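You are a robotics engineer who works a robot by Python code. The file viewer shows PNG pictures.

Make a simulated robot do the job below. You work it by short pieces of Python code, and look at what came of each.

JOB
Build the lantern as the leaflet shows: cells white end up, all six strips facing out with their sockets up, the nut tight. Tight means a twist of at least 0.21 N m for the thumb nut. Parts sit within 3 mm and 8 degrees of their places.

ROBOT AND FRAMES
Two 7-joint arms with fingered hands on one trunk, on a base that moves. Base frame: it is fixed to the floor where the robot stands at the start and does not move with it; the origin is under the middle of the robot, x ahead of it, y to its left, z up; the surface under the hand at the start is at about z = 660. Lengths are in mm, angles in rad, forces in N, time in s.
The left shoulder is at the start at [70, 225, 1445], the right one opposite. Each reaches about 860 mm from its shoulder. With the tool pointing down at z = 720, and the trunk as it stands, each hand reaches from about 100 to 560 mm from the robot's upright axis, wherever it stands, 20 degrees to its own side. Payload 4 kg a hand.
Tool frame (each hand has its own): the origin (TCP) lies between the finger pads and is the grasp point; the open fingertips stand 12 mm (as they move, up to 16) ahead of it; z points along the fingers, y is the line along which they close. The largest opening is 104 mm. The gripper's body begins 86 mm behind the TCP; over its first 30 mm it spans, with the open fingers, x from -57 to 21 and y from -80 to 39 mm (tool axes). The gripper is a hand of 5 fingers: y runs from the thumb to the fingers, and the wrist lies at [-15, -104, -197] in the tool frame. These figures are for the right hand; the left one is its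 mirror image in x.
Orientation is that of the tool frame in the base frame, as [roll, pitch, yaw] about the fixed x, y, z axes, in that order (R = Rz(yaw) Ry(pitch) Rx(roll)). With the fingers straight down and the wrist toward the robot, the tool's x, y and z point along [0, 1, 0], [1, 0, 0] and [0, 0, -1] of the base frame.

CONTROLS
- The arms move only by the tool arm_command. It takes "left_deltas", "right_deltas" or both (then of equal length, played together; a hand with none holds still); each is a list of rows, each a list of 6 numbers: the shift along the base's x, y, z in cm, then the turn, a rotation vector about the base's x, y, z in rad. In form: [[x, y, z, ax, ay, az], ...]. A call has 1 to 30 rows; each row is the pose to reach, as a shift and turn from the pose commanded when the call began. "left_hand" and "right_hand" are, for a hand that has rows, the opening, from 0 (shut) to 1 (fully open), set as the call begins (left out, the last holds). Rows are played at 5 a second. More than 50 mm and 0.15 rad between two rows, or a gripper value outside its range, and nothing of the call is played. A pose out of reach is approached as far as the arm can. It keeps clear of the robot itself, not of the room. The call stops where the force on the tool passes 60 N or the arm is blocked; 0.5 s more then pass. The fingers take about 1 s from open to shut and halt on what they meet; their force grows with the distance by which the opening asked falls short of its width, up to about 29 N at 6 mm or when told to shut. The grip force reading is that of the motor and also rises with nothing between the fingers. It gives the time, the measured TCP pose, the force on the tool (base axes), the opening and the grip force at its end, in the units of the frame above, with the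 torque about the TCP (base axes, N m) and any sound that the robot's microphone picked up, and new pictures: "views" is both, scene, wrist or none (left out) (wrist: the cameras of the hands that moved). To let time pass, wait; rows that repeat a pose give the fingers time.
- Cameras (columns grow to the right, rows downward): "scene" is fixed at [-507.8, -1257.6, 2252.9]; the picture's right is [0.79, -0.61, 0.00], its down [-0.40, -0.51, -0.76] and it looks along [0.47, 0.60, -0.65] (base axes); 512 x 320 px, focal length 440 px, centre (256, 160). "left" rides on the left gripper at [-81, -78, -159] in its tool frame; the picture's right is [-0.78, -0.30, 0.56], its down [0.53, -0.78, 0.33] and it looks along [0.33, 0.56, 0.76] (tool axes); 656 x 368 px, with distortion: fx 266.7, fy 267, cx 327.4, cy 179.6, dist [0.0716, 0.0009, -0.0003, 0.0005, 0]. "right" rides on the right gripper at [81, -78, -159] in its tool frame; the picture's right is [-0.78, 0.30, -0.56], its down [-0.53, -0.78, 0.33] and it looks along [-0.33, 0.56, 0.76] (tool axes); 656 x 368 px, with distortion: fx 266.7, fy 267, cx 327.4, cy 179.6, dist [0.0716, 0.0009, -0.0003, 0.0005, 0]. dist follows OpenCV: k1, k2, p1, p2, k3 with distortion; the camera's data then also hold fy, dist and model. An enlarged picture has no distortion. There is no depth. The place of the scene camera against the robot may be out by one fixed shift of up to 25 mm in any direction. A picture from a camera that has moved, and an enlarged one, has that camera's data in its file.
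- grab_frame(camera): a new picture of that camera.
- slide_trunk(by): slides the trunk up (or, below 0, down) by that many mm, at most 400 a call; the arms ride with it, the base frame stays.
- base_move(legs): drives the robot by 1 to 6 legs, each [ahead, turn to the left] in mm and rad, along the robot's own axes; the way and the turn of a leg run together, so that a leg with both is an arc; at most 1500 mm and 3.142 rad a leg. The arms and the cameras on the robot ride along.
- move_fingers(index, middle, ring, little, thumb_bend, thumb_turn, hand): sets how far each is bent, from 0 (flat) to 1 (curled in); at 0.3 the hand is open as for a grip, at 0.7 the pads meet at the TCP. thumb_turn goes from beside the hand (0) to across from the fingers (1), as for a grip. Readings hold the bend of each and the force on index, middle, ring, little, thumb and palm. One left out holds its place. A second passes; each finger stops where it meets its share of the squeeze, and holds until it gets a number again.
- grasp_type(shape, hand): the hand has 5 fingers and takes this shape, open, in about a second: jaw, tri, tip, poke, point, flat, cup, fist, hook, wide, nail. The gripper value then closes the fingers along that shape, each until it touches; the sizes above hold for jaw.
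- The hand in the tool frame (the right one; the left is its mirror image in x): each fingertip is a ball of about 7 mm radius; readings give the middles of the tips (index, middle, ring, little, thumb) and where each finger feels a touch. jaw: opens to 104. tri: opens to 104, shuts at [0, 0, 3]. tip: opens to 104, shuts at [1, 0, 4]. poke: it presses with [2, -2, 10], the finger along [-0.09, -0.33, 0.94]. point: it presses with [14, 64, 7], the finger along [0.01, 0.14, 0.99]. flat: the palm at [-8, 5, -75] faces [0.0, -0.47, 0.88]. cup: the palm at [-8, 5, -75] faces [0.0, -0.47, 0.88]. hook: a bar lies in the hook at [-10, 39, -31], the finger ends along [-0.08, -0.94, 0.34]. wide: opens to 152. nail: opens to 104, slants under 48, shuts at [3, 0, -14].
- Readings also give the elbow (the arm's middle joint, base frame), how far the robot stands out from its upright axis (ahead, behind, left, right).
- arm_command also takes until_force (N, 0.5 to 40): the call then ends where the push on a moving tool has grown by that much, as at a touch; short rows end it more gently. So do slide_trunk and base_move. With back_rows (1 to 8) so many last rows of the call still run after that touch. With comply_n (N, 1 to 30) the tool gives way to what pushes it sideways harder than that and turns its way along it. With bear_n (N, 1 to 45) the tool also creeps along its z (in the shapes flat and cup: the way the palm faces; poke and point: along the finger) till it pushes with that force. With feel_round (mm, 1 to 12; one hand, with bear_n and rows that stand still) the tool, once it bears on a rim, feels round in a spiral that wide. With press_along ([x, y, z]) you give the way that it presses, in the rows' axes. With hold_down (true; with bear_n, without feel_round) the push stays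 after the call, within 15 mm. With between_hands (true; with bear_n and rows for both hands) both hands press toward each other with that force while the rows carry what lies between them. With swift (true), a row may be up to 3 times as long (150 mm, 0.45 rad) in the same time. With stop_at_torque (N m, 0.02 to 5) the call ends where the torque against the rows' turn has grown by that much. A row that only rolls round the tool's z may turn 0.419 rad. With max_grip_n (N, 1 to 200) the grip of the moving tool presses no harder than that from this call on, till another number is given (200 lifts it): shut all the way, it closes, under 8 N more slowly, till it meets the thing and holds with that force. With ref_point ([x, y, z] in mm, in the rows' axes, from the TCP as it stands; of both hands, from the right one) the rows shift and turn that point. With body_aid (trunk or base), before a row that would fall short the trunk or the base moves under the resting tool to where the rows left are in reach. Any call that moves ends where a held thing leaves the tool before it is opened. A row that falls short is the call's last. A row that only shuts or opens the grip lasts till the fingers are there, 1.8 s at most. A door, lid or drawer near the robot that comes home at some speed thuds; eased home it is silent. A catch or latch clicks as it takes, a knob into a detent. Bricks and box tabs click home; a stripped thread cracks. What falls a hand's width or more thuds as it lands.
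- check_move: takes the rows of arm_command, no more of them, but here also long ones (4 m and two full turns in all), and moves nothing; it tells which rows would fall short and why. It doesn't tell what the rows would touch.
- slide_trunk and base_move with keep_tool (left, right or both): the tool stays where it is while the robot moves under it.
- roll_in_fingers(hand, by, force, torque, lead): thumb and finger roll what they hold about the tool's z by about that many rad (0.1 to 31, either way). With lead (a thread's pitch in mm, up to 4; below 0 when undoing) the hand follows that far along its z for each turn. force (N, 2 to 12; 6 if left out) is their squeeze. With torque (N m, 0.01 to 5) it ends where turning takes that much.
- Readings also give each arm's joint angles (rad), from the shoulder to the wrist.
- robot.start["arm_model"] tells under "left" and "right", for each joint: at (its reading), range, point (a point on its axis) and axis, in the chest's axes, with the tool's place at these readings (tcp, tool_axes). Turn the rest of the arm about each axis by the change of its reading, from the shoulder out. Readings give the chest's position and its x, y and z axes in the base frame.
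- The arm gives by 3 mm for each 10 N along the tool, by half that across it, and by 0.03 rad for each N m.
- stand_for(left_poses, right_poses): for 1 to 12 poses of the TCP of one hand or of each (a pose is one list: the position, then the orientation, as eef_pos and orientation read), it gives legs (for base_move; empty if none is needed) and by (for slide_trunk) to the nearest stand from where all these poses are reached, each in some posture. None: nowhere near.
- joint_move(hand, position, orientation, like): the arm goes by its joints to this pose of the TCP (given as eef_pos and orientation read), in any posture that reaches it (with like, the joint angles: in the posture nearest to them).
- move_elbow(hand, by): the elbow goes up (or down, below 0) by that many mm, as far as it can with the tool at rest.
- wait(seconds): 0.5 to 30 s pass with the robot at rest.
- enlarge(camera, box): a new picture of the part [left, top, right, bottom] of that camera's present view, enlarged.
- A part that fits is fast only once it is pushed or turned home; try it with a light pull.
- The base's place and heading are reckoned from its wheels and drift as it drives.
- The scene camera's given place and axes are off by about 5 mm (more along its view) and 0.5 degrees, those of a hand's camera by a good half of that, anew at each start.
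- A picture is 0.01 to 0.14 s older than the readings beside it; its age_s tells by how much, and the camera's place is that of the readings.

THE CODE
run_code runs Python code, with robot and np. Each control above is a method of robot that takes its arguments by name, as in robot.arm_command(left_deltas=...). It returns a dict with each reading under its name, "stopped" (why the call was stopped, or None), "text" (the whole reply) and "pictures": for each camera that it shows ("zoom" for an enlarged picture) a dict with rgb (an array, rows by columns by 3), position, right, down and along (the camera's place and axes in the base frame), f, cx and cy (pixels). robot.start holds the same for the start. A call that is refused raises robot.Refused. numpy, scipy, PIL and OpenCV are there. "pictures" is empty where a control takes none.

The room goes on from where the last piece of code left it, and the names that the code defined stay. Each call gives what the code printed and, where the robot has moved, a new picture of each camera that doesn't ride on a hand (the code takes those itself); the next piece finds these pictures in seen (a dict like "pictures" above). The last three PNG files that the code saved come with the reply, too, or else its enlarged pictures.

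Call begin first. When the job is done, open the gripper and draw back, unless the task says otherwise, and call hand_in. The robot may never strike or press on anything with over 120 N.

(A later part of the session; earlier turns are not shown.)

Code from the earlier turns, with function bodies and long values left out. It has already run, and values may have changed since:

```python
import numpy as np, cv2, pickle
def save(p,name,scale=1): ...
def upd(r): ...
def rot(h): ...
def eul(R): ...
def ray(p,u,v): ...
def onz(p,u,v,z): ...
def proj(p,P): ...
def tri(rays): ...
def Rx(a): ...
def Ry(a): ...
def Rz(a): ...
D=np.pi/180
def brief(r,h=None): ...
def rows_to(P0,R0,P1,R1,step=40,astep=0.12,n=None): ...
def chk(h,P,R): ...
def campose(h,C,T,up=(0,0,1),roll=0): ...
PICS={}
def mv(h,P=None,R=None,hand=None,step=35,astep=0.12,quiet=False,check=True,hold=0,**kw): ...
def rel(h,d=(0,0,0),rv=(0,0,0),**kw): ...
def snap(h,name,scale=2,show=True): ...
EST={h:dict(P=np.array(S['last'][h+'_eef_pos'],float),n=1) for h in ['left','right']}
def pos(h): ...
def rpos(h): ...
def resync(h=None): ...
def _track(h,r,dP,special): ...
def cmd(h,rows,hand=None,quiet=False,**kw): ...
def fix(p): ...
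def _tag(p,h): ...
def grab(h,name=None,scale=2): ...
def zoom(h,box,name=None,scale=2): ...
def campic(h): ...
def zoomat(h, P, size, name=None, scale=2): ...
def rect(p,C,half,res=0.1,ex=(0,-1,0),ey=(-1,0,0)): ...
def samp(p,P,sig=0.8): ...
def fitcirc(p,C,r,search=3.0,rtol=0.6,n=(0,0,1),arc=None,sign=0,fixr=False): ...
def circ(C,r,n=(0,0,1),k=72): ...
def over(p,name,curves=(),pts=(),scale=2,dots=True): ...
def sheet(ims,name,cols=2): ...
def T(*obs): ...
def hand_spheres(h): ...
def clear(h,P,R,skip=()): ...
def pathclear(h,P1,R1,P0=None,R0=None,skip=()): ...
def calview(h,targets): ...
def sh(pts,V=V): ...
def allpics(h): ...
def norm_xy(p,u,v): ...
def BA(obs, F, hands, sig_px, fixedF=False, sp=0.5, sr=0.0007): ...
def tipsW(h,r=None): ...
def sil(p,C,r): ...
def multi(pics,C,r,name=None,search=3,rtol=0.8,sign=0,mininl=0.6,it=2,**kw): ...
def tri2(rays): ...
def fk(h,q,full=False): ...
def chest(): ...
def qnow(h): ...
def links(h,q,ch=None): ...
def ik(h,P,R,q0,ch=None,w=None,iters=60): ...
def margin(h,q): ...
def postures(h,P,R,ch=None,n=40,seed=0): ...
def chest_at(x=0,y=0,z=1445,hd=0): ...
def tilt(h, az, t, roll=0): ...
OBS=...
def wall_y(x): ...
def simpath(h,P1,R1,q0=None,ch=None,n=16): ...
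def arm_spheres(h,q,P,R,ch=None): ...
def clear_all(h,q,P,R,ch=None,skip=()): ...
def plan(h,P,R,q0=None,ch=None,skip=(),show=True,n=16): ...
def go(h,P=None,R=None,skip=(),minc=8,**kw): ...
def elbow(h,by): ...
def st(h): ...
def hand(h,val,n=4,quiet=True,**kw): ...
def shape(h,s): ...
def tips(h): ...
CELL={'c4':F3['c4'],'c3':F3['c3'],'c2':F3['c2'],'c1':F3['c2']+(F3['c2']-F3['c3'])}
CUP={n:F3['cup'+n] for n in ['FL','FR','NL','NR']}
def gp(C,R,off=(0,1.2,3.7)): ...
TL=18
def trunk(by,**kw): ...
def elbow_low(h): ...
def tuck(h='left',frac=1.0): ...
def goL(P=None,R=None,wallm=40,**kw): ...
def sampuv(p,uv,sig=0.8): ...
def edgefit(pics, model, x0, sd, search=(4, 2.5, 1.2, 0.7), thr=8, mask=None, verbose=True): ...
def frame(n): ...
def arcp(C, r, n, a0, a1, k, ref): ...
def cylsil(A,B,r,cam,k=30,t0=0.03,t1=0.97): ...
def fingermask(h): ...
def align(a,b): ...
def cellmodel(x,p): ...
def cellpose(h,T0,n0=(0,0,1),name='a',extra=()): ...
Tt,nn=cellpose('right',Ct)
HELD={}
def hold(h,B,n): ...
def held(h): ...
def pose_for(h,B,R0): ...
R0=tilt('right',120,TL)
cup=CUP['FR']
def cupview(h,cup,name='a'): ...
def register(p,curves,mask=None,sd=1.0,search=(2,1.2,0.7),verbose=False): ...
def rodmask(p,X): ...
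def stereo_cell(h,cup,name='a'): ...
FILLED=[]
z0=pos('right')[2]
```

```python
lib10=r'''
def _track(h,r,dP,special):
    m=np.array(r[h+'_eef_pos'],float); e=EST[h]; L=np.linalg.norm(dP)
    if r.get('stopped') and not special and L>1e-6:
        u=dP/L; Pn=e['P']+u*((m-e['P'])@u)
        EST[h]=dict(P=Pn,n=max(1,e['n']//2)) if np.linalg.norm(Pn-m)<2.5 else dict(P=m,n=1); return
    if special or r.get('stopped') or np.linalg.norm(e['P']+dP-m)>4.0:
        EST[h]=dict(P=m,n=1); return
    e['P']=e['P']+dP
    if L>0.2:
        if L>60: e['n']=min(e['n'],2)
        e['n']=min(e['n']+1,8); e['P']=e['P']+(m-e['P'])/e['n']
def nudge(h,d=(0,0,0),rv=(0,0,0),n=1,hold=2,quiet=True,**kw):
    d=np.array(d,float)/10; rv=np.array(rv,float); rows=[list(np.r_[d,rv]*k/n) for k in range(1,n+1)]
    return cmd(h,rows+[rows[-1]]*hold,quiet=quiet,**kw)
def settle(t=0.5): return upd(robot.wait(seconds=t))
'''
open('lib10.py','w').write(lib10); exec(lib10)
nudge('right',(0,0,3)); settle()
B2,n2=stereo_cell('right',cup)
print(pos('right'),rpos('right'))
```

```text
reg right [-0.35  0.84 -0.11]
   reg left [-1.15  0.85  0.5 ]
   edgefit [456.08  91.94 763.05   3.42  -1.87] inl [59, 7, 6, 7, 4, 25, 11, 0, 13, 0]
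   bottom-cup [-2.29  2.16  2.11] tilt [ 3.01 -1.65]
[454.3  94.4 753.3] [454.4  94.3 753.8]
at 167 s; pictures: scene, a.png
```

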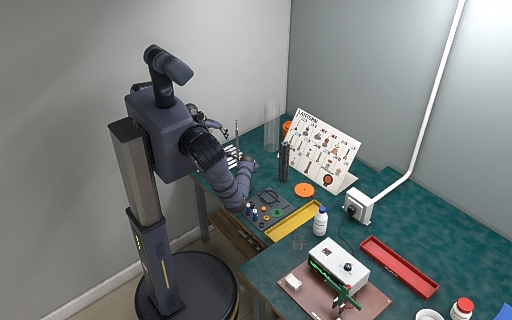

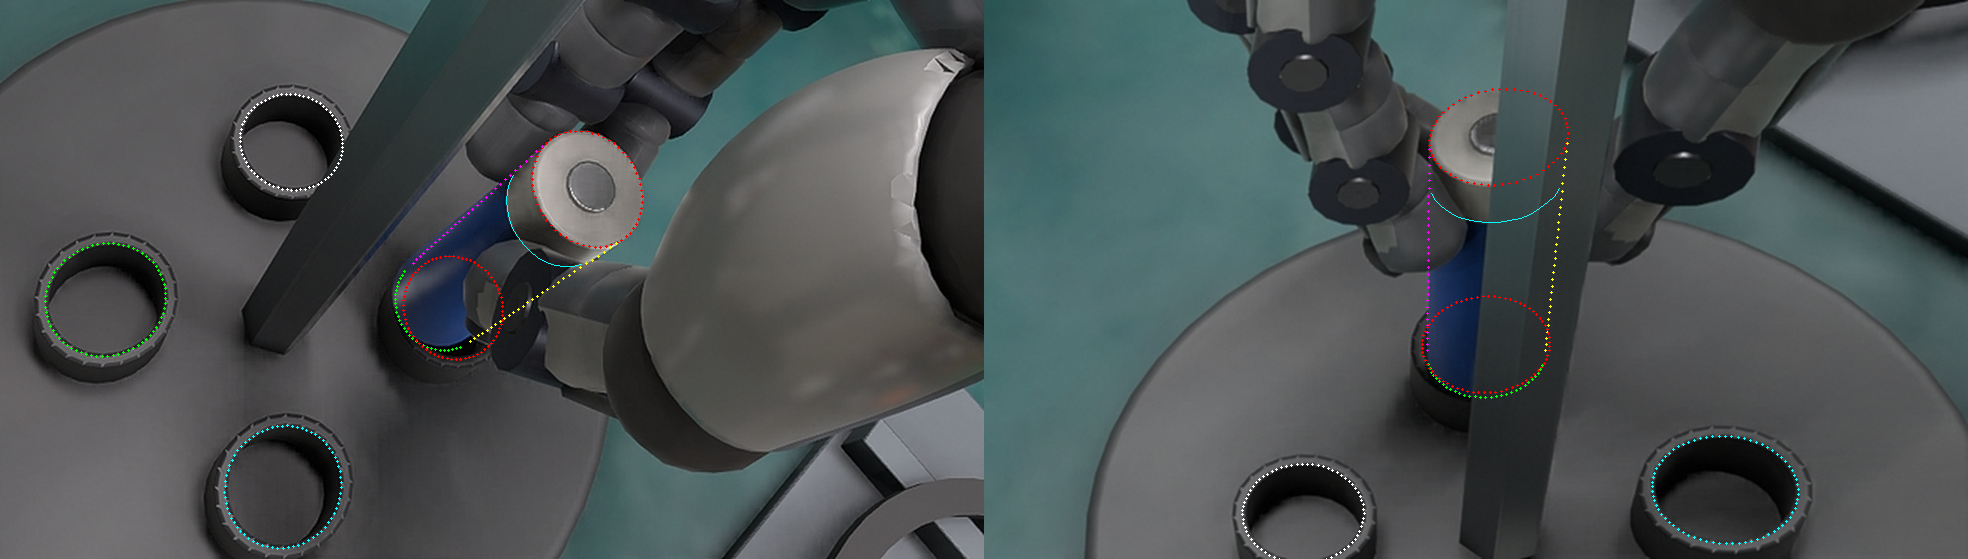

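```python
hold('right',B2+[0.4,0,0],n2)
B2,n2=stereo_cell('right',cup)
```

```text
reg right [-0.36  0.83 -0.03]
   reg left [-1.17  0.84  0.52]
   edgefit [456.03  91.98 763.14   3.46  -1.94] inl [58, 10, 6, 6, 4, 25, 11, 0, 14, 0]
   bottom-cup [-2.39  2.27  2.19] tilt [ 3.05 -1.71]
at 167 s; pictures: a.png
```

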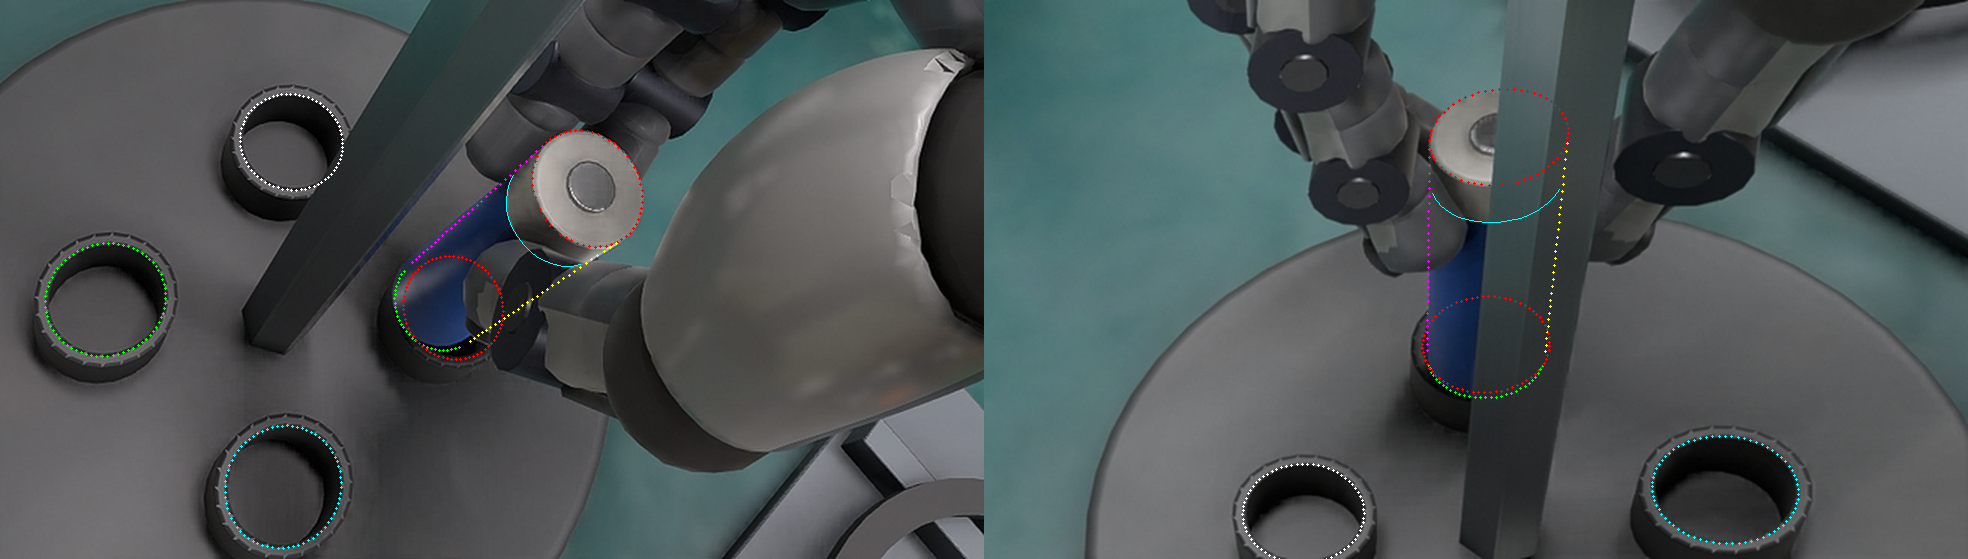

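```python
def chan(p,fn,tag):
    q={k:v for k,v in p.items() if not k.startswith('_f')}; a=fn(p['rgb'].astype(np.float32)); q['rgb']=np.repeat(np.clip(a,0,255)[...,None],3,2).astype(np.uint8); q['tag']=tag; return q
blue=lambda a:(a[...,2]-np.maximum(a[...,0],a[...,1]))/(a.sum(-1)/3+25)*255
def cellmodel2(x,p):
    T=x[:3]; n=np.array([x[3]/65,x[4]/65,1]); n/=np.linalg.norm(n); B=T-65*n; cam=p['position']
    if p.get('tag')=='blue': return [arcp(B,9.1,n,-80,80,40,cam)]+cylsil(T,B,9.1,cam,t0=0.25)
    return [arcp(T,9.15,n,0,355,60,cam)]
def stereo_cell(h,cup,name='a',sd=3):
    B,n=held(h); fm=fingermask(h); m=lambda p,X: fm(p,X)|rodmask(p,X); ps=[]
    for hh in (h,'left' if h=='right' else 'right'):
        try: p=zoomat(hh,cup+[0,0,20],100)
        except ValueError: continue
        cur=[arcp(c,10,(0,0,1),0,355,60,p['position']) for k,c in CUP.items() if c is not cup and k not in FILLED]+[arcp(c,12,(0,0,1),-80,80,40,p['position']) for c in CUP.values()]
        print('   reg',hh,register(p,cur,m)); ps.append(p)
    T=B+65*n
    x=edgefit(ps+[chan(p,blue,'blue') for p in ps],cellmodel2,np.r_[T,65*n[:2]],[1.5,1.5,1,sd,sd],mask=m,search=(3,2,1.2,0.7))
    sheet([over(p,None,cellmodel(x,p)+[circ(c,10) for c in CUP.values()],scale=1.5) for p in ps],name)
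    n=np.array([x[3]/65,x[4]/65,1]); n/=np.linalg.norm(n); B2=x[:3]-65*n
    print('   bottom-cup',B2-cup,'tilt',n[:2]/D); return B2,n
B2,n2=stereo_cell('right',cup)
```

```text
reg right [ 0.2   0.92 -0.84]
   reg left [-0.48  0.29 -1.08]
   edgefit [455.9   91.97 763.38   4.12  -2.89] inl [56, 25, 35, 26, 0, 5, 16, 0]
   bottom-cup [-3.16  3.2   2.51] tilt [ 3.62 -2.54]
at 167 s; pictures: a.png
```

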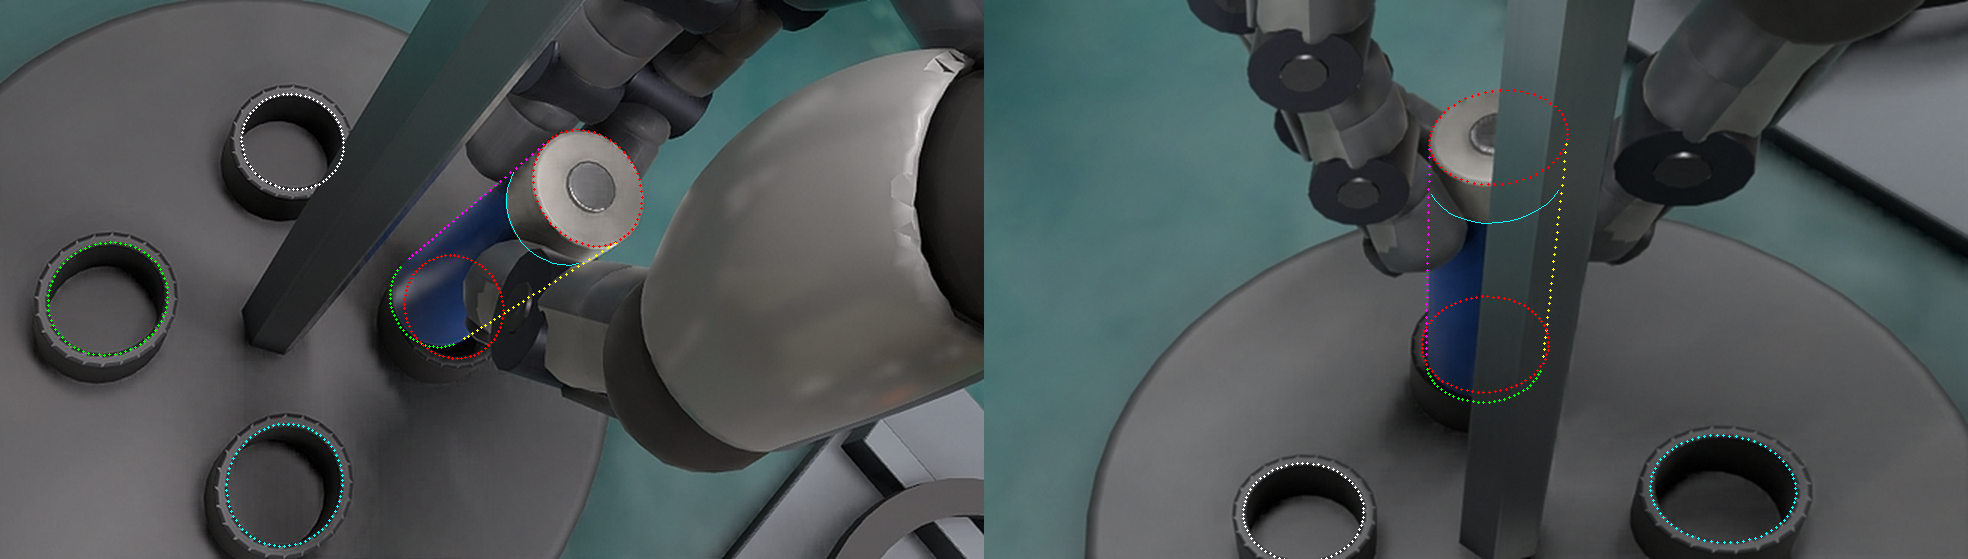

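```python
hold('right',B2,n2)
nudge('right',(3.2,-3.2,0),hold=1)
z0=pos('right')[2]
r=cmd('right',[[0,0,-0.2*k,0,0,0] for k in range(1,12)],until_force=3)
print('went',z0-pos('right')[2], 'bottom z',held('right')[0]); tips('right')
cupview('right',cup)
```

```text
right pos [456.4  91.8 737.5] rpy [-179.5  -13.9  119.7] F [-0.1, 0.2, 0.6] T [0.02, 0.03, 0.0] gap 8.6 ff [4.6, 5.9, 0.1, 0.0, 8.4, 0.0]
   STOPPED: stopped in row 10 (right hand): the force on the tool changed by as much as was asked; the commanded pose now lies on the row's line, as far along as the tool got
went 16.199999999999932 bottom z [455.26  91.32 682.77]
   gap 8.6 tips [[8.8, 8.5, 3.8], [-8.9, 12.0, 3.9], [-25.2, -3.4, -66.2], [-36.8, -4.3, -70.8], [0.0, -13.1, 2.3]] F [4.6, 5.9, 0.1, 0.0, 8.4, 0.0] bend [0.69, 0.66, 1.0, 1.0, 0.65, 1.0]
at 170 s; pictures: scene, a.png
```

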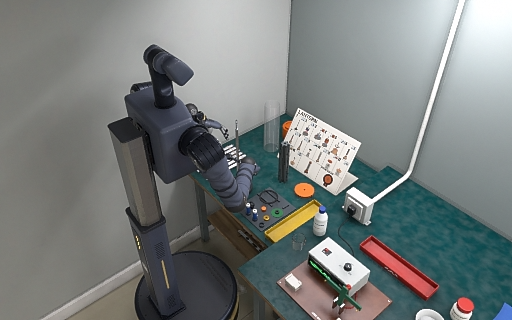

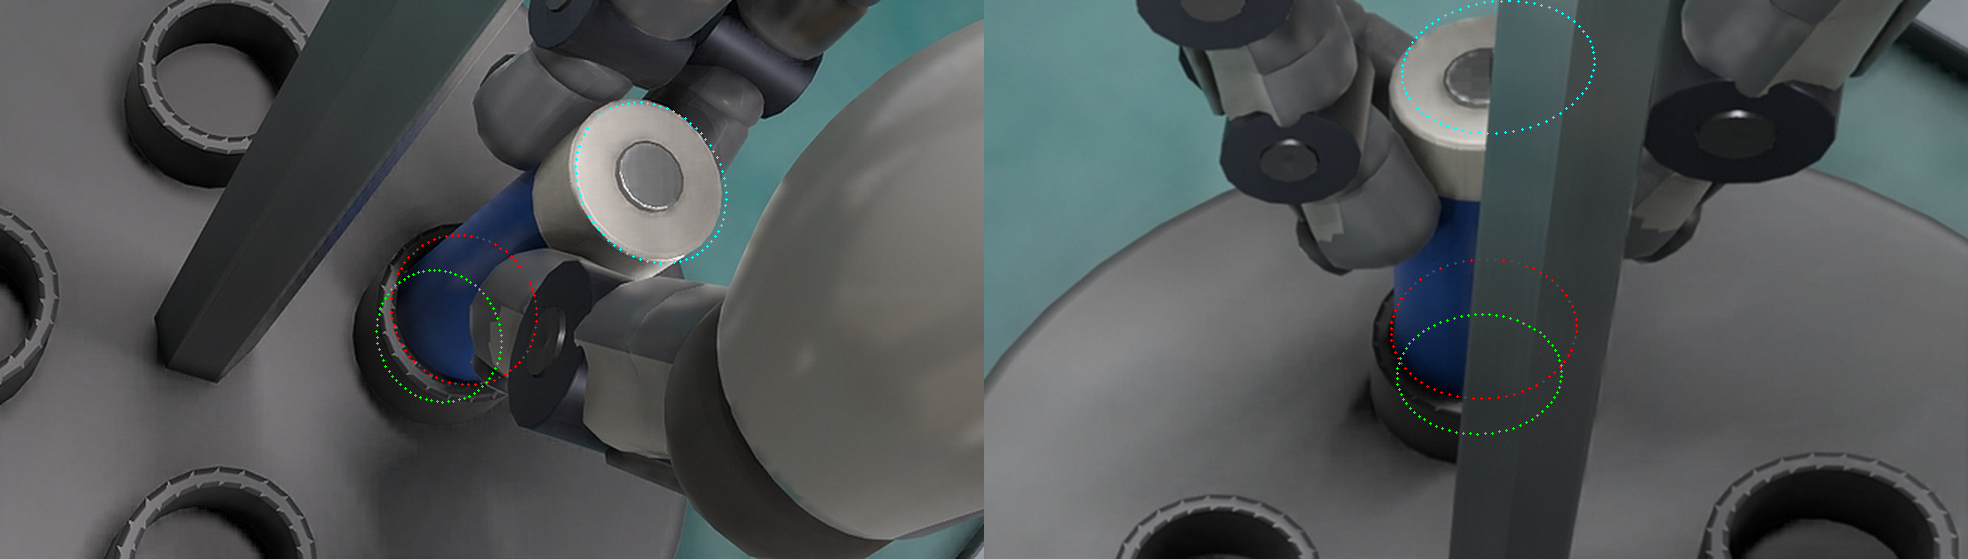

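```python
nudge('right',(-2.5,2.0,0),hold=1)
hand('right',0.3,n=4)
go('right',pos('right')+[3,-6,50],step=15)
go('right',pos('right')+[0,-70,40])
FILLED.append('FR')
def checkcell(h,cup,name='a'):
    T=cup+[0,0,51]; p=zoomat(h,cup+[0,0,25],100)
    x=edgefit([p],lambda x,p:[arcp(x[:3],9.15,(0,0,1),0,355,60,p['position'])],T,[2,2,0.5],search=(3,2,1),mask=rodmask)
    print('   top-cup',x-cup); return over(p,name,[circ(x,9.15),circ(cup,10)])
checkcell('right',cup)
```

```text
right pos [457.7  88.4 786.4] rpy [-179.5  -13.9  119.7] F [-1.1, -0.3, 0.1] T [0.0, 0.04, -0.02] gap 30.2 ff [0.0, 0.0, 0.0, 0.0, 0.0, 0.0]
    elbow [180.0, -236.6, 990.9] pred [ 181. -237.  993.] q [ 0.3   0.08 -0.83  1.43  0.29 -0.9   0.35] {'rod': 19, 'base': 24}
right pos [458.9  17.2 827.5] rpy [-179.5  -13.9  119.7] F [0.7, 0.1, -0.3] T [0.01, 0.01, -0.01] gap 30.2 ff [0.0, 0.0, 0.0, 0.0, 0.0, 0.0]
    elbow [172.6, -296.3, 999.5] pred [ 171. -300.  998.] q [ 0.28  0.26 -0.76  1.67  0.43 -1.01  0.32] {'rod': 23}
   edgefit [453.89  91.6  747.68] inl [59]
   top-cup [-1.06 -0.05 51.62]
at 174 s; pictures: scene, a.png
```

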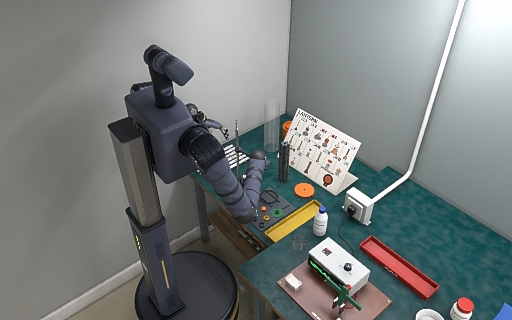

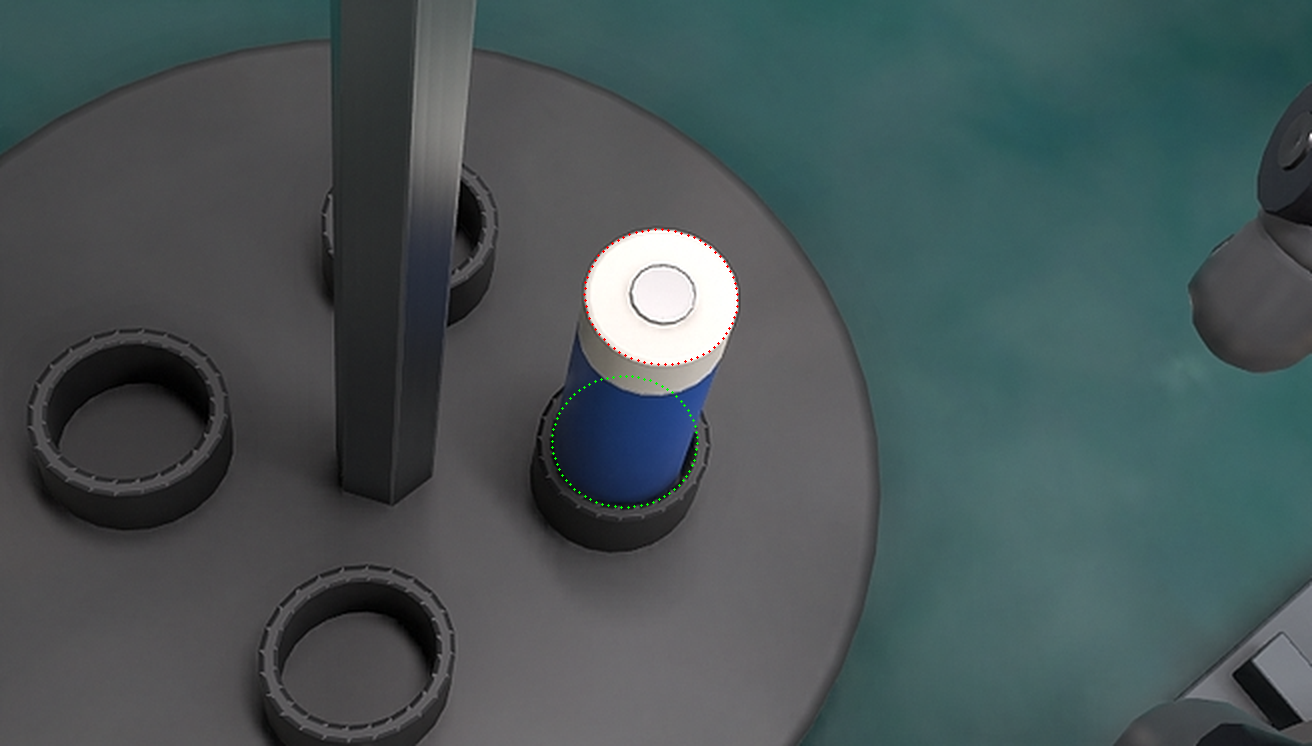

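```python
def pickcell(h,C,az,tl,g=None):
    g=g or (go if h=='right' else goL)
    Rp=tilt(h,az,tl); off=(0,0.8,3.7)
    g(*([h] if h=='right' else []),gp(C+[0,0,45],Rp,off),Rp,quiet=True)
    hand(h,0.36); settle()
    p=zoomat(h,C,70); f=fitcirc(p,C,9.15,search=3,rtol=0.2); print('   cell seen',f['c']-C,f['inl']); C=f['c']
    go(h,gp(C-[0,0,13],Rp,off),Rp,step=15,until_force=4,quiet=True)
    hand(h,0,n=8,max_grip_n=8); tips(h)
    go(h,pos(h)+[0,0,30],step=10,quiet=True); go(h,pos(h)+[0,0,70],quiet=True)
    Ct=C+[0,0,100]; p=zoomat(h,Ct-[0,0,30],85); m=fingermask(h); f=fitcirc(p,Ct,9.15,search=5,rtol=0.2)
    x=edgefit([p,chan(p,blue,'blue')],cellmodel2,np.r_[f['c'],f['c'][:2]-Ct[:2]],[2,2,0.7,4,4],mask=m,search=(4,2,1.2,0.7))
    over(p,'b',cellmodel(x,p)); n=np.array([x[3]/65,x[4]/65,1]); n/=np.linalg.norm(n); hold(h,x[:3]-65*n,n); print('   tilt',n[:2]/D); tips(h)
def tocup(h,cup,R0,via):
    g=(lambda *a,**k:go(h,*a,**k)) if h=='right' else goL
    for v in via: g(*pose_for(h,cup+np.array(v),R0),quiet=True)
    g(*pose_for(h,cup+[0,0,25],R0),step=20)
    go(h,*pose_for(h,cup+[0,0,4],R0),step=8,hold=2,quiet=True)
    return stereo_cell(h,cup)
go('right',(400,-80,850),tilt('right',90,11),quiet=True)
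pickcell('right',CELL['c3'],90,11)
cup=CUP['NR']; R0=tilt('right',68,11)
q=qnow('right')
for v in [(-20,-70,75),(0,0,75),(0,0,25),(0,0,-14)]: q,_,_=plan('right',*pose_for('right',cup+v,R0),q)
```

```text
cell seen [1.1  0.15 0.  ] 1.0
   gap 8.7 tips [[8.7, 9.8, 3.8], [-9.7, 11.4, 3.9], [-25.3, -4.5, -66.2], [-36.7, -6.4, -70.8], [-0.1, -15.2, 3.2]] F [3.5, 4.4, 0.1, 0.0, 7.4, 0.0] bend [0.67, 0.67, 1.0, 1.0, 0.64, 1.0]
   edgefit [ 359.31 -116.69  832.44   -0.99   -0.88] inl [56, 40, 12, 0]
   tilt [-0.87 -0.77]
   gap 8.7 tips [[8.7, 9.8, 3.8], [-9.7, 11.4, 3.9], [-24.8, -4.1, -65.7], [-36.7, -6.4, -70.8], [1.1, -14.4, 2.7]] F [3.8, 3.8, 0.0, 0.0, 7.2, 0.1] bend [0.67, 0.67, 1.0, 1.0, 0.64, 1.0]
plan right [391.32  14.53 824.41] q [-0.17 -0.1  -0.68  1.83 -0.65 -1.28  1.1 ] elb [  30. -178.  979.] err 0.000 marg 0.30 {'rod': 52}
plan right [411.32  84.53 824.41] q [-0.07 -0.26 -0.73  1.61 -0.74 -1.29  1.17] elb [  63. -126.  988.] err 0.000 marg 0.14 {'rod': 14}
plan right [411.32  84.53 774.41] q [-0.06 -0.24 -0.71  1.45 -0.75 -1.16  1.28] elb [  68. -132.  986.] err 0.000 marg 0.14 {'rod': 14, 'base': 60}
plan right [411.32  84.53 735.41] q [-0.03 -0.24 -0.71  1.31 -0.78 -1.07  1.37] elb [  75. -133.  986.] err 0.000 marg 0.16 {'rod': 14, 'base': 21, 'table': 57}
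at 186 s; pictures: scene, b.png
```

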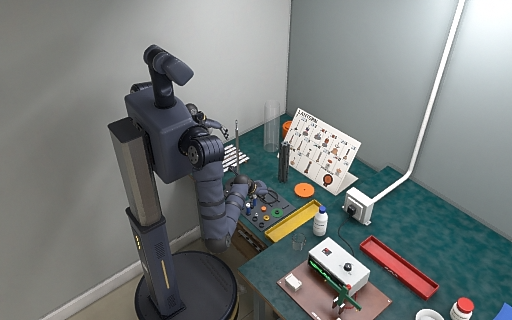

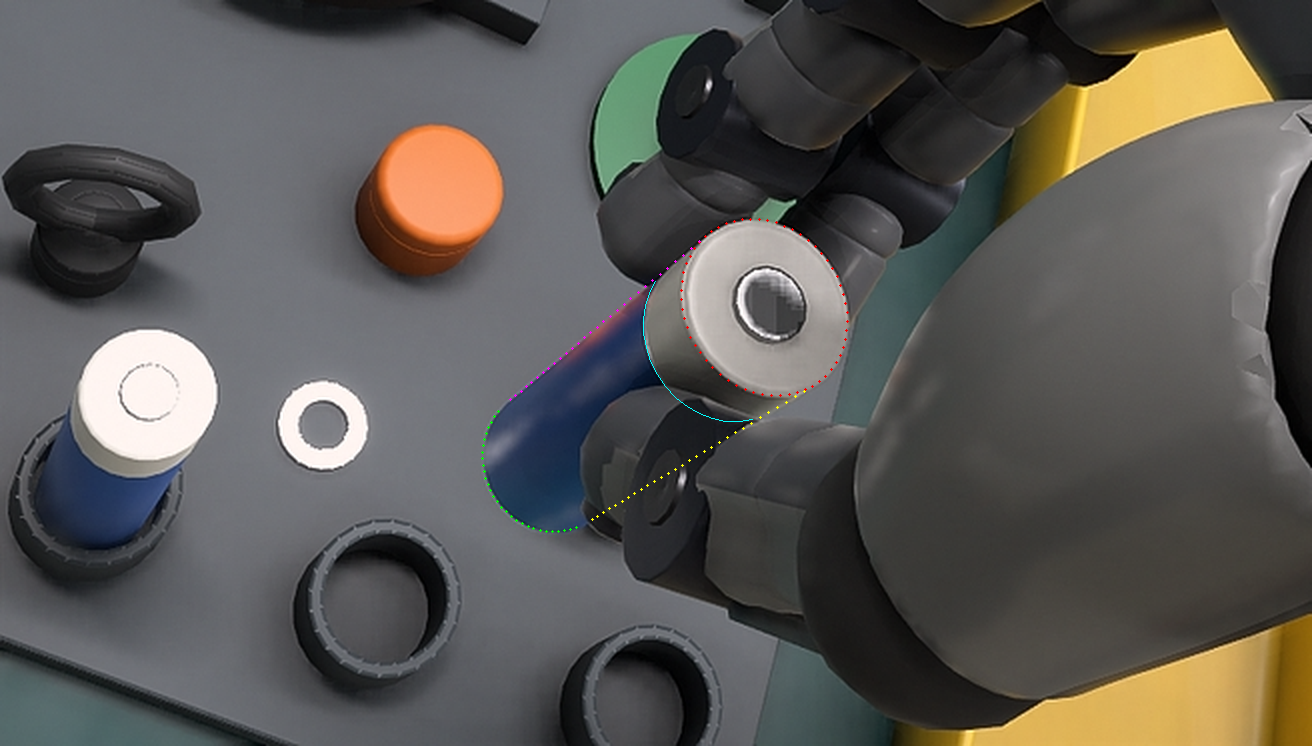

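```python
B2,n2=tocup('right',cup,R0,[(-20,-70,75)])
```

```text
right pos [412.   84.9 774.9] rpy [-179.1  -10.5   68.1] F [0.3, -0.4, 0.1] T [-0.01, -0.02, 0.01] gap 8.7 ff [3.9, 3.8, 0.1, 0.0, 7.0, 0.0]
    elbow [139.4, -190.2, 984.3] pred [ 101. -166.  982.] q [ 0.18 -0.05 -1.04  1.44 -0.48 -1.34  1.55] {'rod': 14}
   reg right [ 0.65  0.48 -0.27]
   reg left [-0.18 -0.07 -0.59]
   edgefit [411.1   83.57 762.22   0.54  -1.23] inl [46, 0, 32, 30, 0, 21, 26, 2]
   bottom-cup [ 0.18 -0.89  1.2 ] tilt [ 0.48 -1.09]
at 190 s; pictures: scene, a.png
```

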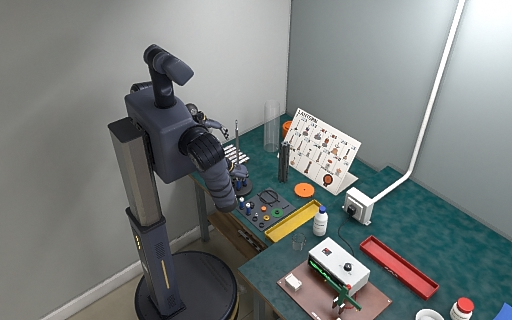

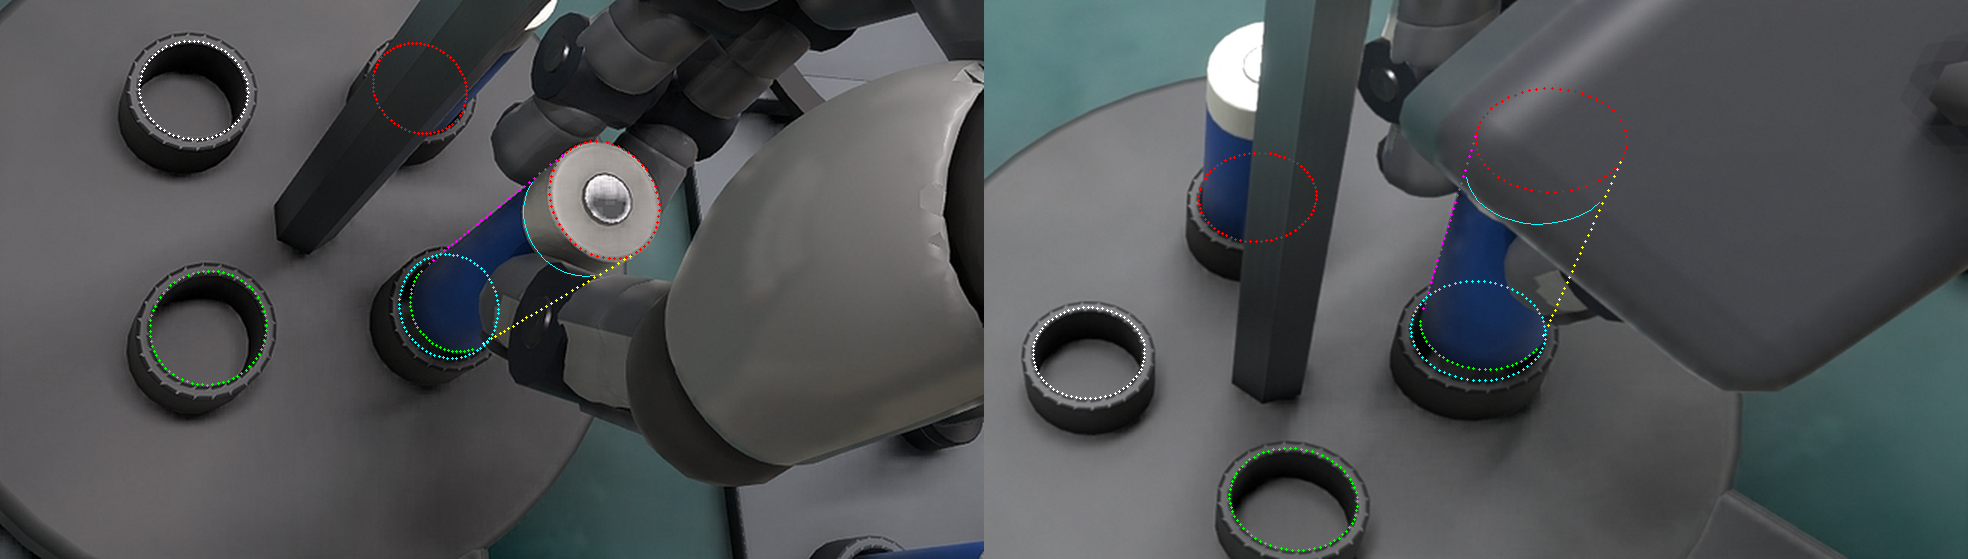

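```python
def dropin(h,d,n=12):
    nudge(h,d,hold=1); z0=pos(h)[2]
    r=cmd(h,[[0,0,-0.2*k,0,0,0] for k in range(1,n)],until_force=3)
    print('   went',z0-pos(h)[2], 'bottom z',held(h)[0]); tips(h); return z0-pos(h)[2]
hold('right',B2,n2)
w=dropin('right',(0.1,0.55,0))
cupview('right',cup)
```

```text
right pos [412.2  86.4 735.1] rpy [-179.2  -10.4   67.6] F [0.4, -0.9, 0.9] T [0.01, 0.01, 0.0] gap 8.7 ff [3.9, 4.6, 0.1, 0.1, 7.6, 0.0]
   STOPPED: stopped in row 11 (right hand): the force on the tool changed by as much as was asked; the commanded pose now lies on the row's line, as far along as the tool got
   went 17.92448823178256 bottom z [410.59  85.42 679.03]
   gap 8.7 tips [[8.7, 9.8, 3.8], [-9.7, 11.4, 3.9], [-24.8, -4.1, -65.7], [-36.7, -6.4, -70.8], [1.1, -14.4, 2.7]] F [3.9, 4.6, 0.1, 0.1, 7.6, 0.0] bend [0.67, 0.67, 1.0, 1.0, 0.64, 1.0]
at 193 s; pictures: scene, a.png
```

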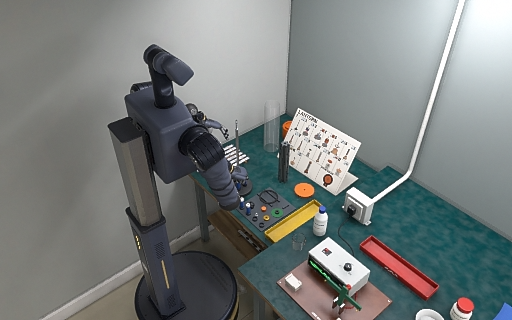

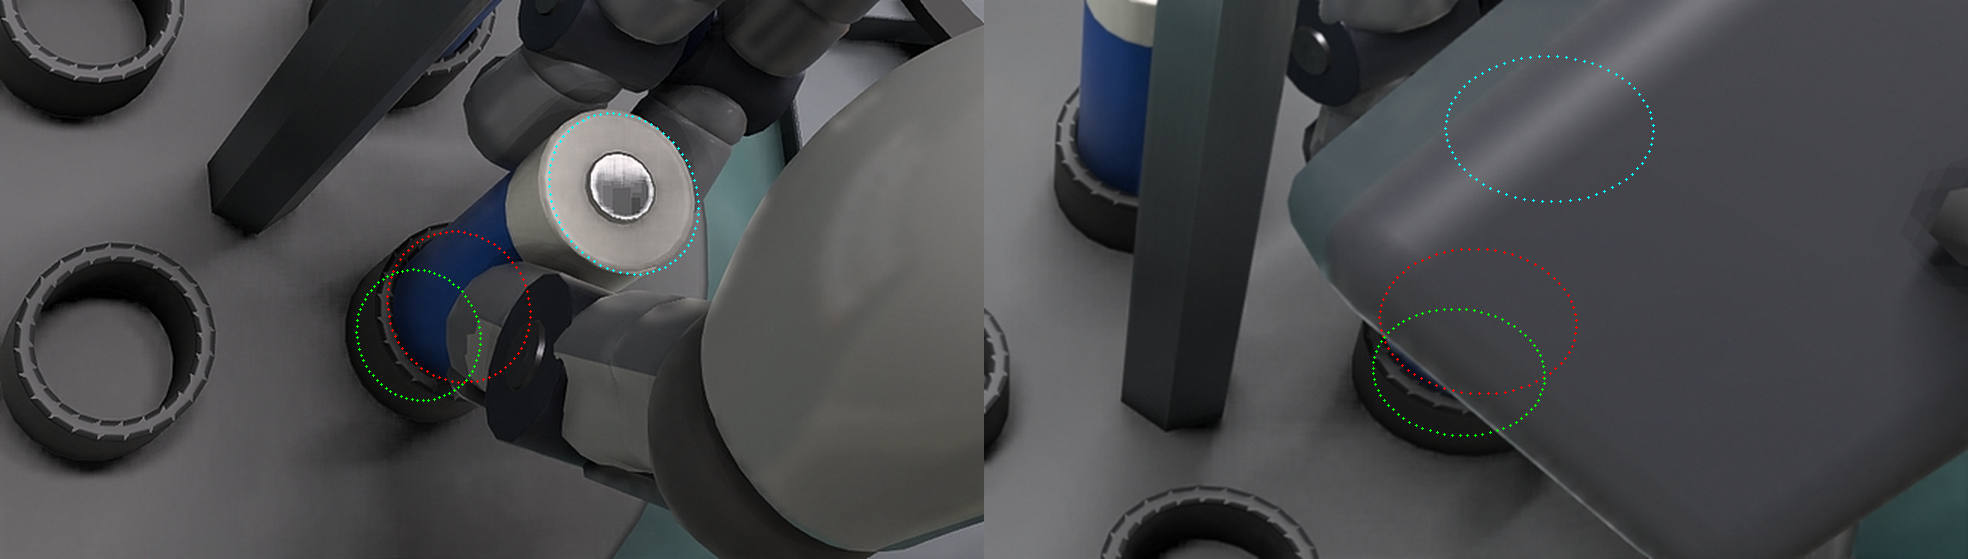

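```python
hand('right',0.3,n=4)
go('right',pos('right')+[-2,-5,50],step=15,quiet=True)
go('right',pos('right')+[-10,-80,40],quiet=True)
FILLED.append('NR'); checkcell('right',cup)
go('right',(420,-240,860),tilt('right',85,22))
q=qnow('left'); Rp=tilt('left',-90,11)
for P in [(330,230,860),(330,20,840),CELL['c1']+[0,0,-9],CELL['c1']+[0,0,90],(340,200,830)]:
    q,_,_=plan('left',P,Rp,q)
q1=q
for n,az,via in (('FL',-112,(0,70,75)),('NL',-55,(-30,50,75))):
    R=tilt('left',az,11); q=q1
    for P in [gp(CUP[n]+via+[0,0,53],R),gp(CUP[n]+[0,0,75],R),gp(CUP[n]+[0,0,39],R)]:
        q,_,_=plan('left',P,R,q)
```

```text
edgefit [409.93  87.3  747.66] inl [59]
   top-cup [-0.44  1.61 51.62]
right pos [ 420.8 -241.6  860. ] rpy [-180.   -22.1   85.2] F [1.2, 0.4, 0.0] T [0.02, 0.01, 0.0] gap 28.4 ff [0.0, 0.0, 0.0, 0.0, 0.0, 0.0]
    elbow [107.3, -523.1, 1159.5] pred [ 106. -520. 1159.] q [ 0.17  1.15 -0.9   2.03  0.28 -0.6   1.42] {}
plan left [330 230 860] q [-0.49 -0.12  0.29  2.28  0.39 -1.21 -0.27] elb [ -68.  190. 1006.] err 0.000 marg 0.23 {}
plan left [330  20 840] q [-0.59 -0.38 -0.3   2.11 -0.32 -0.94  0.06] elb [ -84.   96. 1042.] err 0.000 marg 0.02 {'rod': 22}
plan left [356.44 -17.11 721.48] q [-0.41 -0.38 -0.21  1.61 -0.38 -0.61  0.21] elb [ -33.   98. 1018.] err 0.000 marg 0.02 {'rod': 43, 'base': 25, 'table': 43}
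plan left [356.44 -17.11 820.48] q [-0.47 -0.38 -0.35  1.94 -0.42 -0.91  0.21] elb [ -52.   95. 1026.] err 0.000 marg 0.02 {'rod': 60, 'base': 25, 'table': 43}
plan left [340 200 830] q [-0.52  0.11  0.03  2.18  0.27 -1.02  0.06] elb [ -75.  261. 1010.] err 0.000 marg 0.02 {'rod': 3}
plan left [448.21 207.37 827.65] q [-0.08  0.35 -0.07  1.83  0.67 -1.12 -0.22] elb [ 64. 335. 994.] err 0.000 marg 0.33 {'rod': 59, 'wall': 58}
plan left [448.21 137.37 774.65] q [-0.07  0.2  -0.19  1.69  0.49 -0.98 -0.21] elb [ 67. 285. 981.] err 0.000 marg 0.60 {'rod': 18, 'base': 61, 'wall': 58}
plan left [448.21 137.37 738.65] q [-0.06  0.19 -0.2   1.57  0.52 -0.88 -0.26] elb [ 70. 282. 980.] err 0.000 marg 0.59 {'rod': 18, 'base': 25, 'table': 61}
plan left [373.05 180.19 827.52] q [-0.45 -0.38  0.03  2.12 -0.44 -0.96  0.49] elb [ -47.  102. 1021.] err 0.000 marg 0.02 {'rod': 54}
plan left [403.05 130.19 774.52] q [-0.36 -0.38 -0.04  1.84 -0.62 -0.85  0.71] elb [ -19.  101. 1012.] err 0.000 marg 0.02 {'rod': 13, 'base': 60}
plan left [403.05 130.19 738.52] q [-0.34 -0.37 -0.01  1.72 -0.64 -0.75  0.77] elb [ -13.  106. 1008.] err 0.000 marg 0.02 {'rod': 13, 'base': 24, 'table': 60}
at 199 s; pictures: scene, a.png
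```

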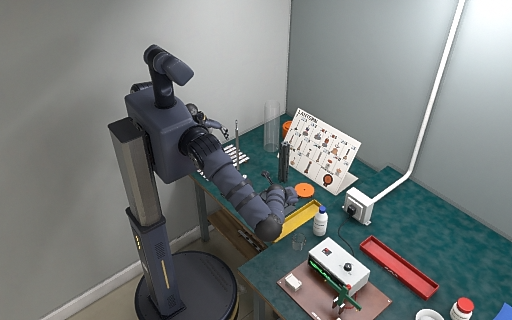

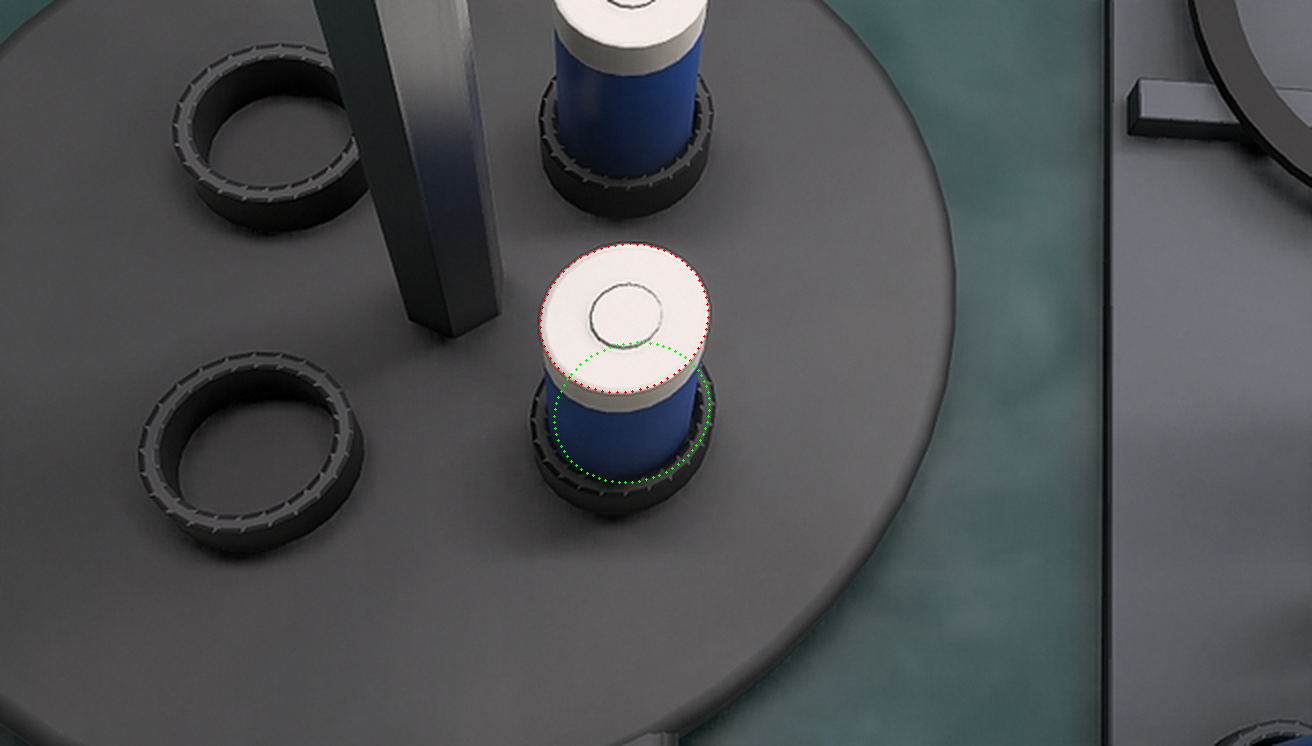

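```python
elbow('right',-100)
shape('left','tri'); hand('left',0.36)
Rp=tilt('left',-90,11)
goL((310,220,860),Rp); goL((310,20,840),Rp)
pickcell('left',CELL['c1'],-90,11)
```

```text
right q [-0.26  0.74 -0.21  2.03  0.55 -0.81  0.7 ] elbow [27.5, -444.3, 1060.5] out [489.0, 270.0, 382.0, 523.0] chest [-0.7, -0.1, 1305.7]
left pos [312.1 220.1 860.7] rpy [-179.9   10.9   89.8] F [0.1, 0.1, 0.6] T [-0.02, -0.01, -0.02] gap 37.2 ff [0.1, 0.0, 0.1, 0.0, 0.1, 0.0]
    elbow [-99.8, 297.4, 1032.7] pred [ -88.  180. 1019.] q [-0.63  0.22  0.07  2.32  0.33 -1.03  0.13] {}
left pos [309.3  19.5 841.9] rpy [179.6  11.1  90.5] F [0.2, 0.4, 0.2] T [-0.01, -0.02, 0.01] gap 37.2 ff [0.0, 0.0, 0.1, 0.0, 0.0, 0.0]
    elbow [-30.4, 270.9, 991.3] pred [-101.  132. 1037.] q [-0.36  0.18 -0.7   2.15 -0.41 -1.15  0.81] {}
   cell seen [-0.4   0.24  0.  ] 0.9111111111111111
   gap 11.6 tips [[-8.9, 13.2, 3.4], [8.8, 11.2, 4.4], [24.6, -5.0, -64.6], [37.4, -6.2, -70.1], [0.2, -13.6, 2.9]] F [2.3, 4.5, 0.1, 0.1, 6.0, 0.0] bend [0.65, 0.67, 1.0, 1.0, 0.65, 1.0]
   edgefit [354.91 -18.79 832.5   -0.67   0.87] inl [58, 40, 0, 30]
   tilt [-0.59  0.77]
   gap 11.6 tips [[-8.9, 13.2, 3.4], [8.8, 11.2, 4.4], [25.0, -3.5, -66.8], [36.3, -5.6, -70.5], [0.2, -13.6, 2.9]] F [3.6, 3.8, 0.0, 0.0, 6.8, 0.1] bend [0.66, 0.67, 1.0, 1.0, 0.66, 1.0]
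at 217 s; pictures: scene, b.png
```

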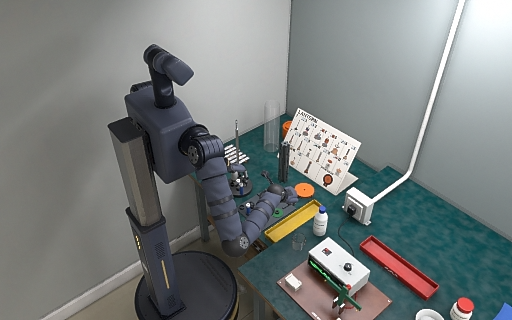

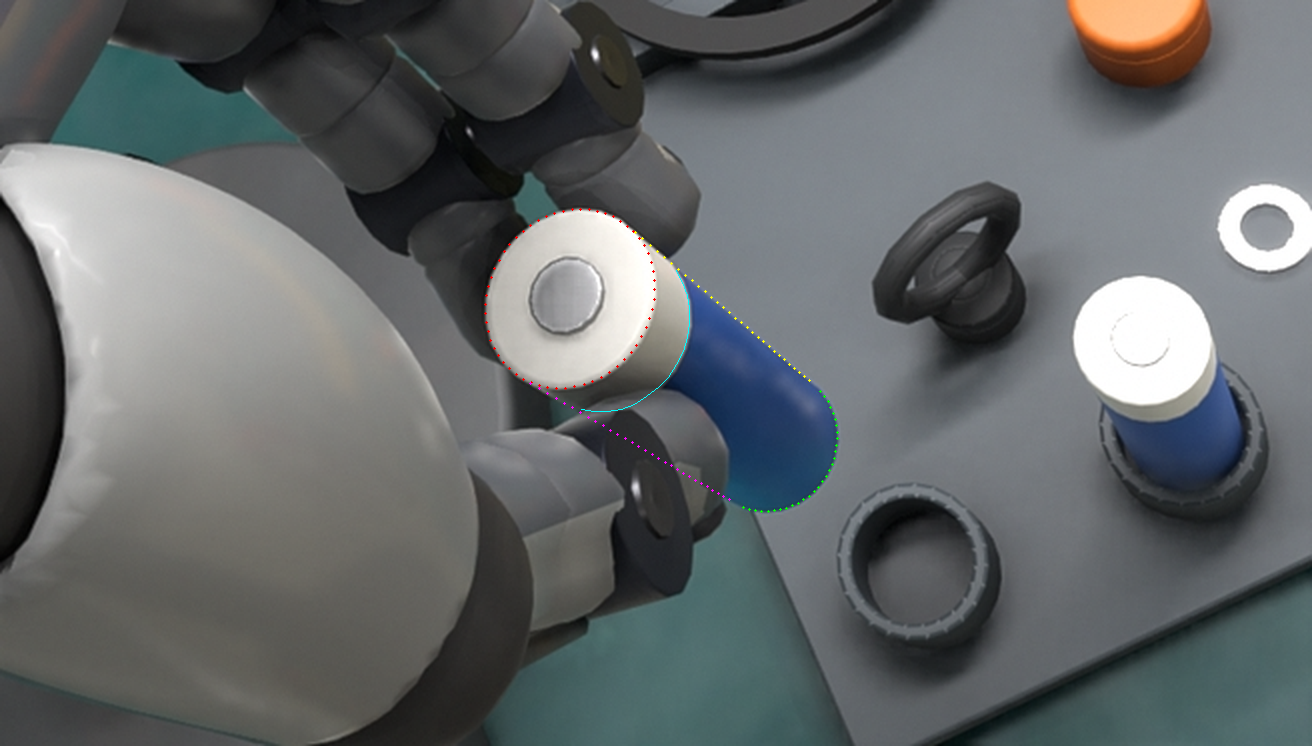

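```python
goL((315,10,835),Rp,quiet=True); goL((315,200,835),Rp)
cup=CUP['FL']; R0=tilt('left',-112,11)
B2,n2=tocup('left',cup,R0,[(-50,85,80),(0,70,75)])
```

```text
tuck [  10.  347. 1005.] -> [11.0, 346.5, 1003.6]
    tuck [  10.  347. 1004.] -> [11.0, 346.5, 1003.6]
    tuck [  10.  347. 1004.] -> [11.0, 346.5, 1003.6]
    tuck [  10.  347. 1004.] -> [11.0, 346.5, 1003.6]
    tuck [  10.  347. 1004.] -> [11.0, 346.5, 1003.6]
    tuck [  10.  347. 1004.] -> [11.0, 346.5, 1003.6]
    tuck [  10.  347. 1004.] -> [11.0, 346.5, 1003.6]
    tuck [  10.  347. 1004.] -> [11.0, 346.5, 1003.6]
Traceback (most recent call last):
  File "code54", line 2, in <module>
    goL((315,10,835),Rp,quiet=True); goL((315,200,835),Rp)
                                     ~~~^^^^^^^^^^^^^^^^^^
RuntimeError: goL: no progress
at 223 s; pictures: scene
```

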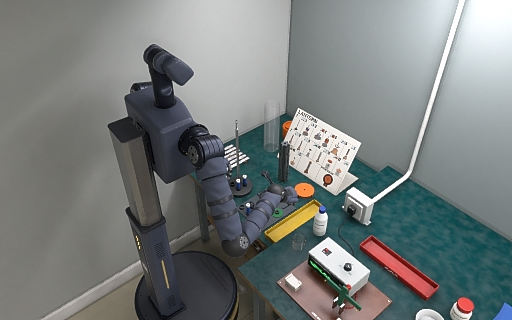

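```python
print(pos('left'),elbow_low('left')); st('left')
r=upd(robot.move_elbow(hand='left',by=-15)); print(r['text'][:400]); st('left')
print([l for l in r['text'].split('\n') if 'elbow' in l or 'stop' in l])
```

```text
[314.84  57.25 835.34] (array([ -29.92,  306.56, 1001.26]), array([   9.69,  346.99, 1004.45]))
    left q [-0.24  0.42 -0.78  2.17 -0.3  -1.16  1.  ] elbow [11.0, 346.5, 1003.6] out [479.0, 270.0, 423.0, 523.0] chest [0.0, -0.3, 1305.5]
clock: 224.0
left_eef_pos: [314.2, 56.9, 836.4]
left_orientation: [3.139, 0.193, 1.567]
left_ft_force: [0.1, 0.2, -0.6]
left_wrist_torque: [0.0, 0.01, -0.03]
left_finger_gap: 11.8
left_finger_force: 8.2
left_shape: tri
left_bend: [0.66, 0.68, 1.0, 1.0, 0.65, 1.0]
left_finger forces: [3.9, 5.4, 0.0, 0.1, 7.2, 0.1]
left_fingertips: [[-8.8, 13.4, 3.0], [8.0, 10.1, 3.1], [25.0, -3.5, -66.8], [36.3, -5
    left q [-0.27  0.4  -0.75  2.18 -0.3  -1.16  0.96] elbow [1.0, 340.7, 1001.7] out [479.0, 270.0, 415.0, 524.0] chest [-0.6, -0.0, 1305.5]
['left_elbow: [1.0, 340.7, 1001.7]', 'right_elbow: [27.9, -441.1, 1062.3]']
at 224 s; pictures: scene
```

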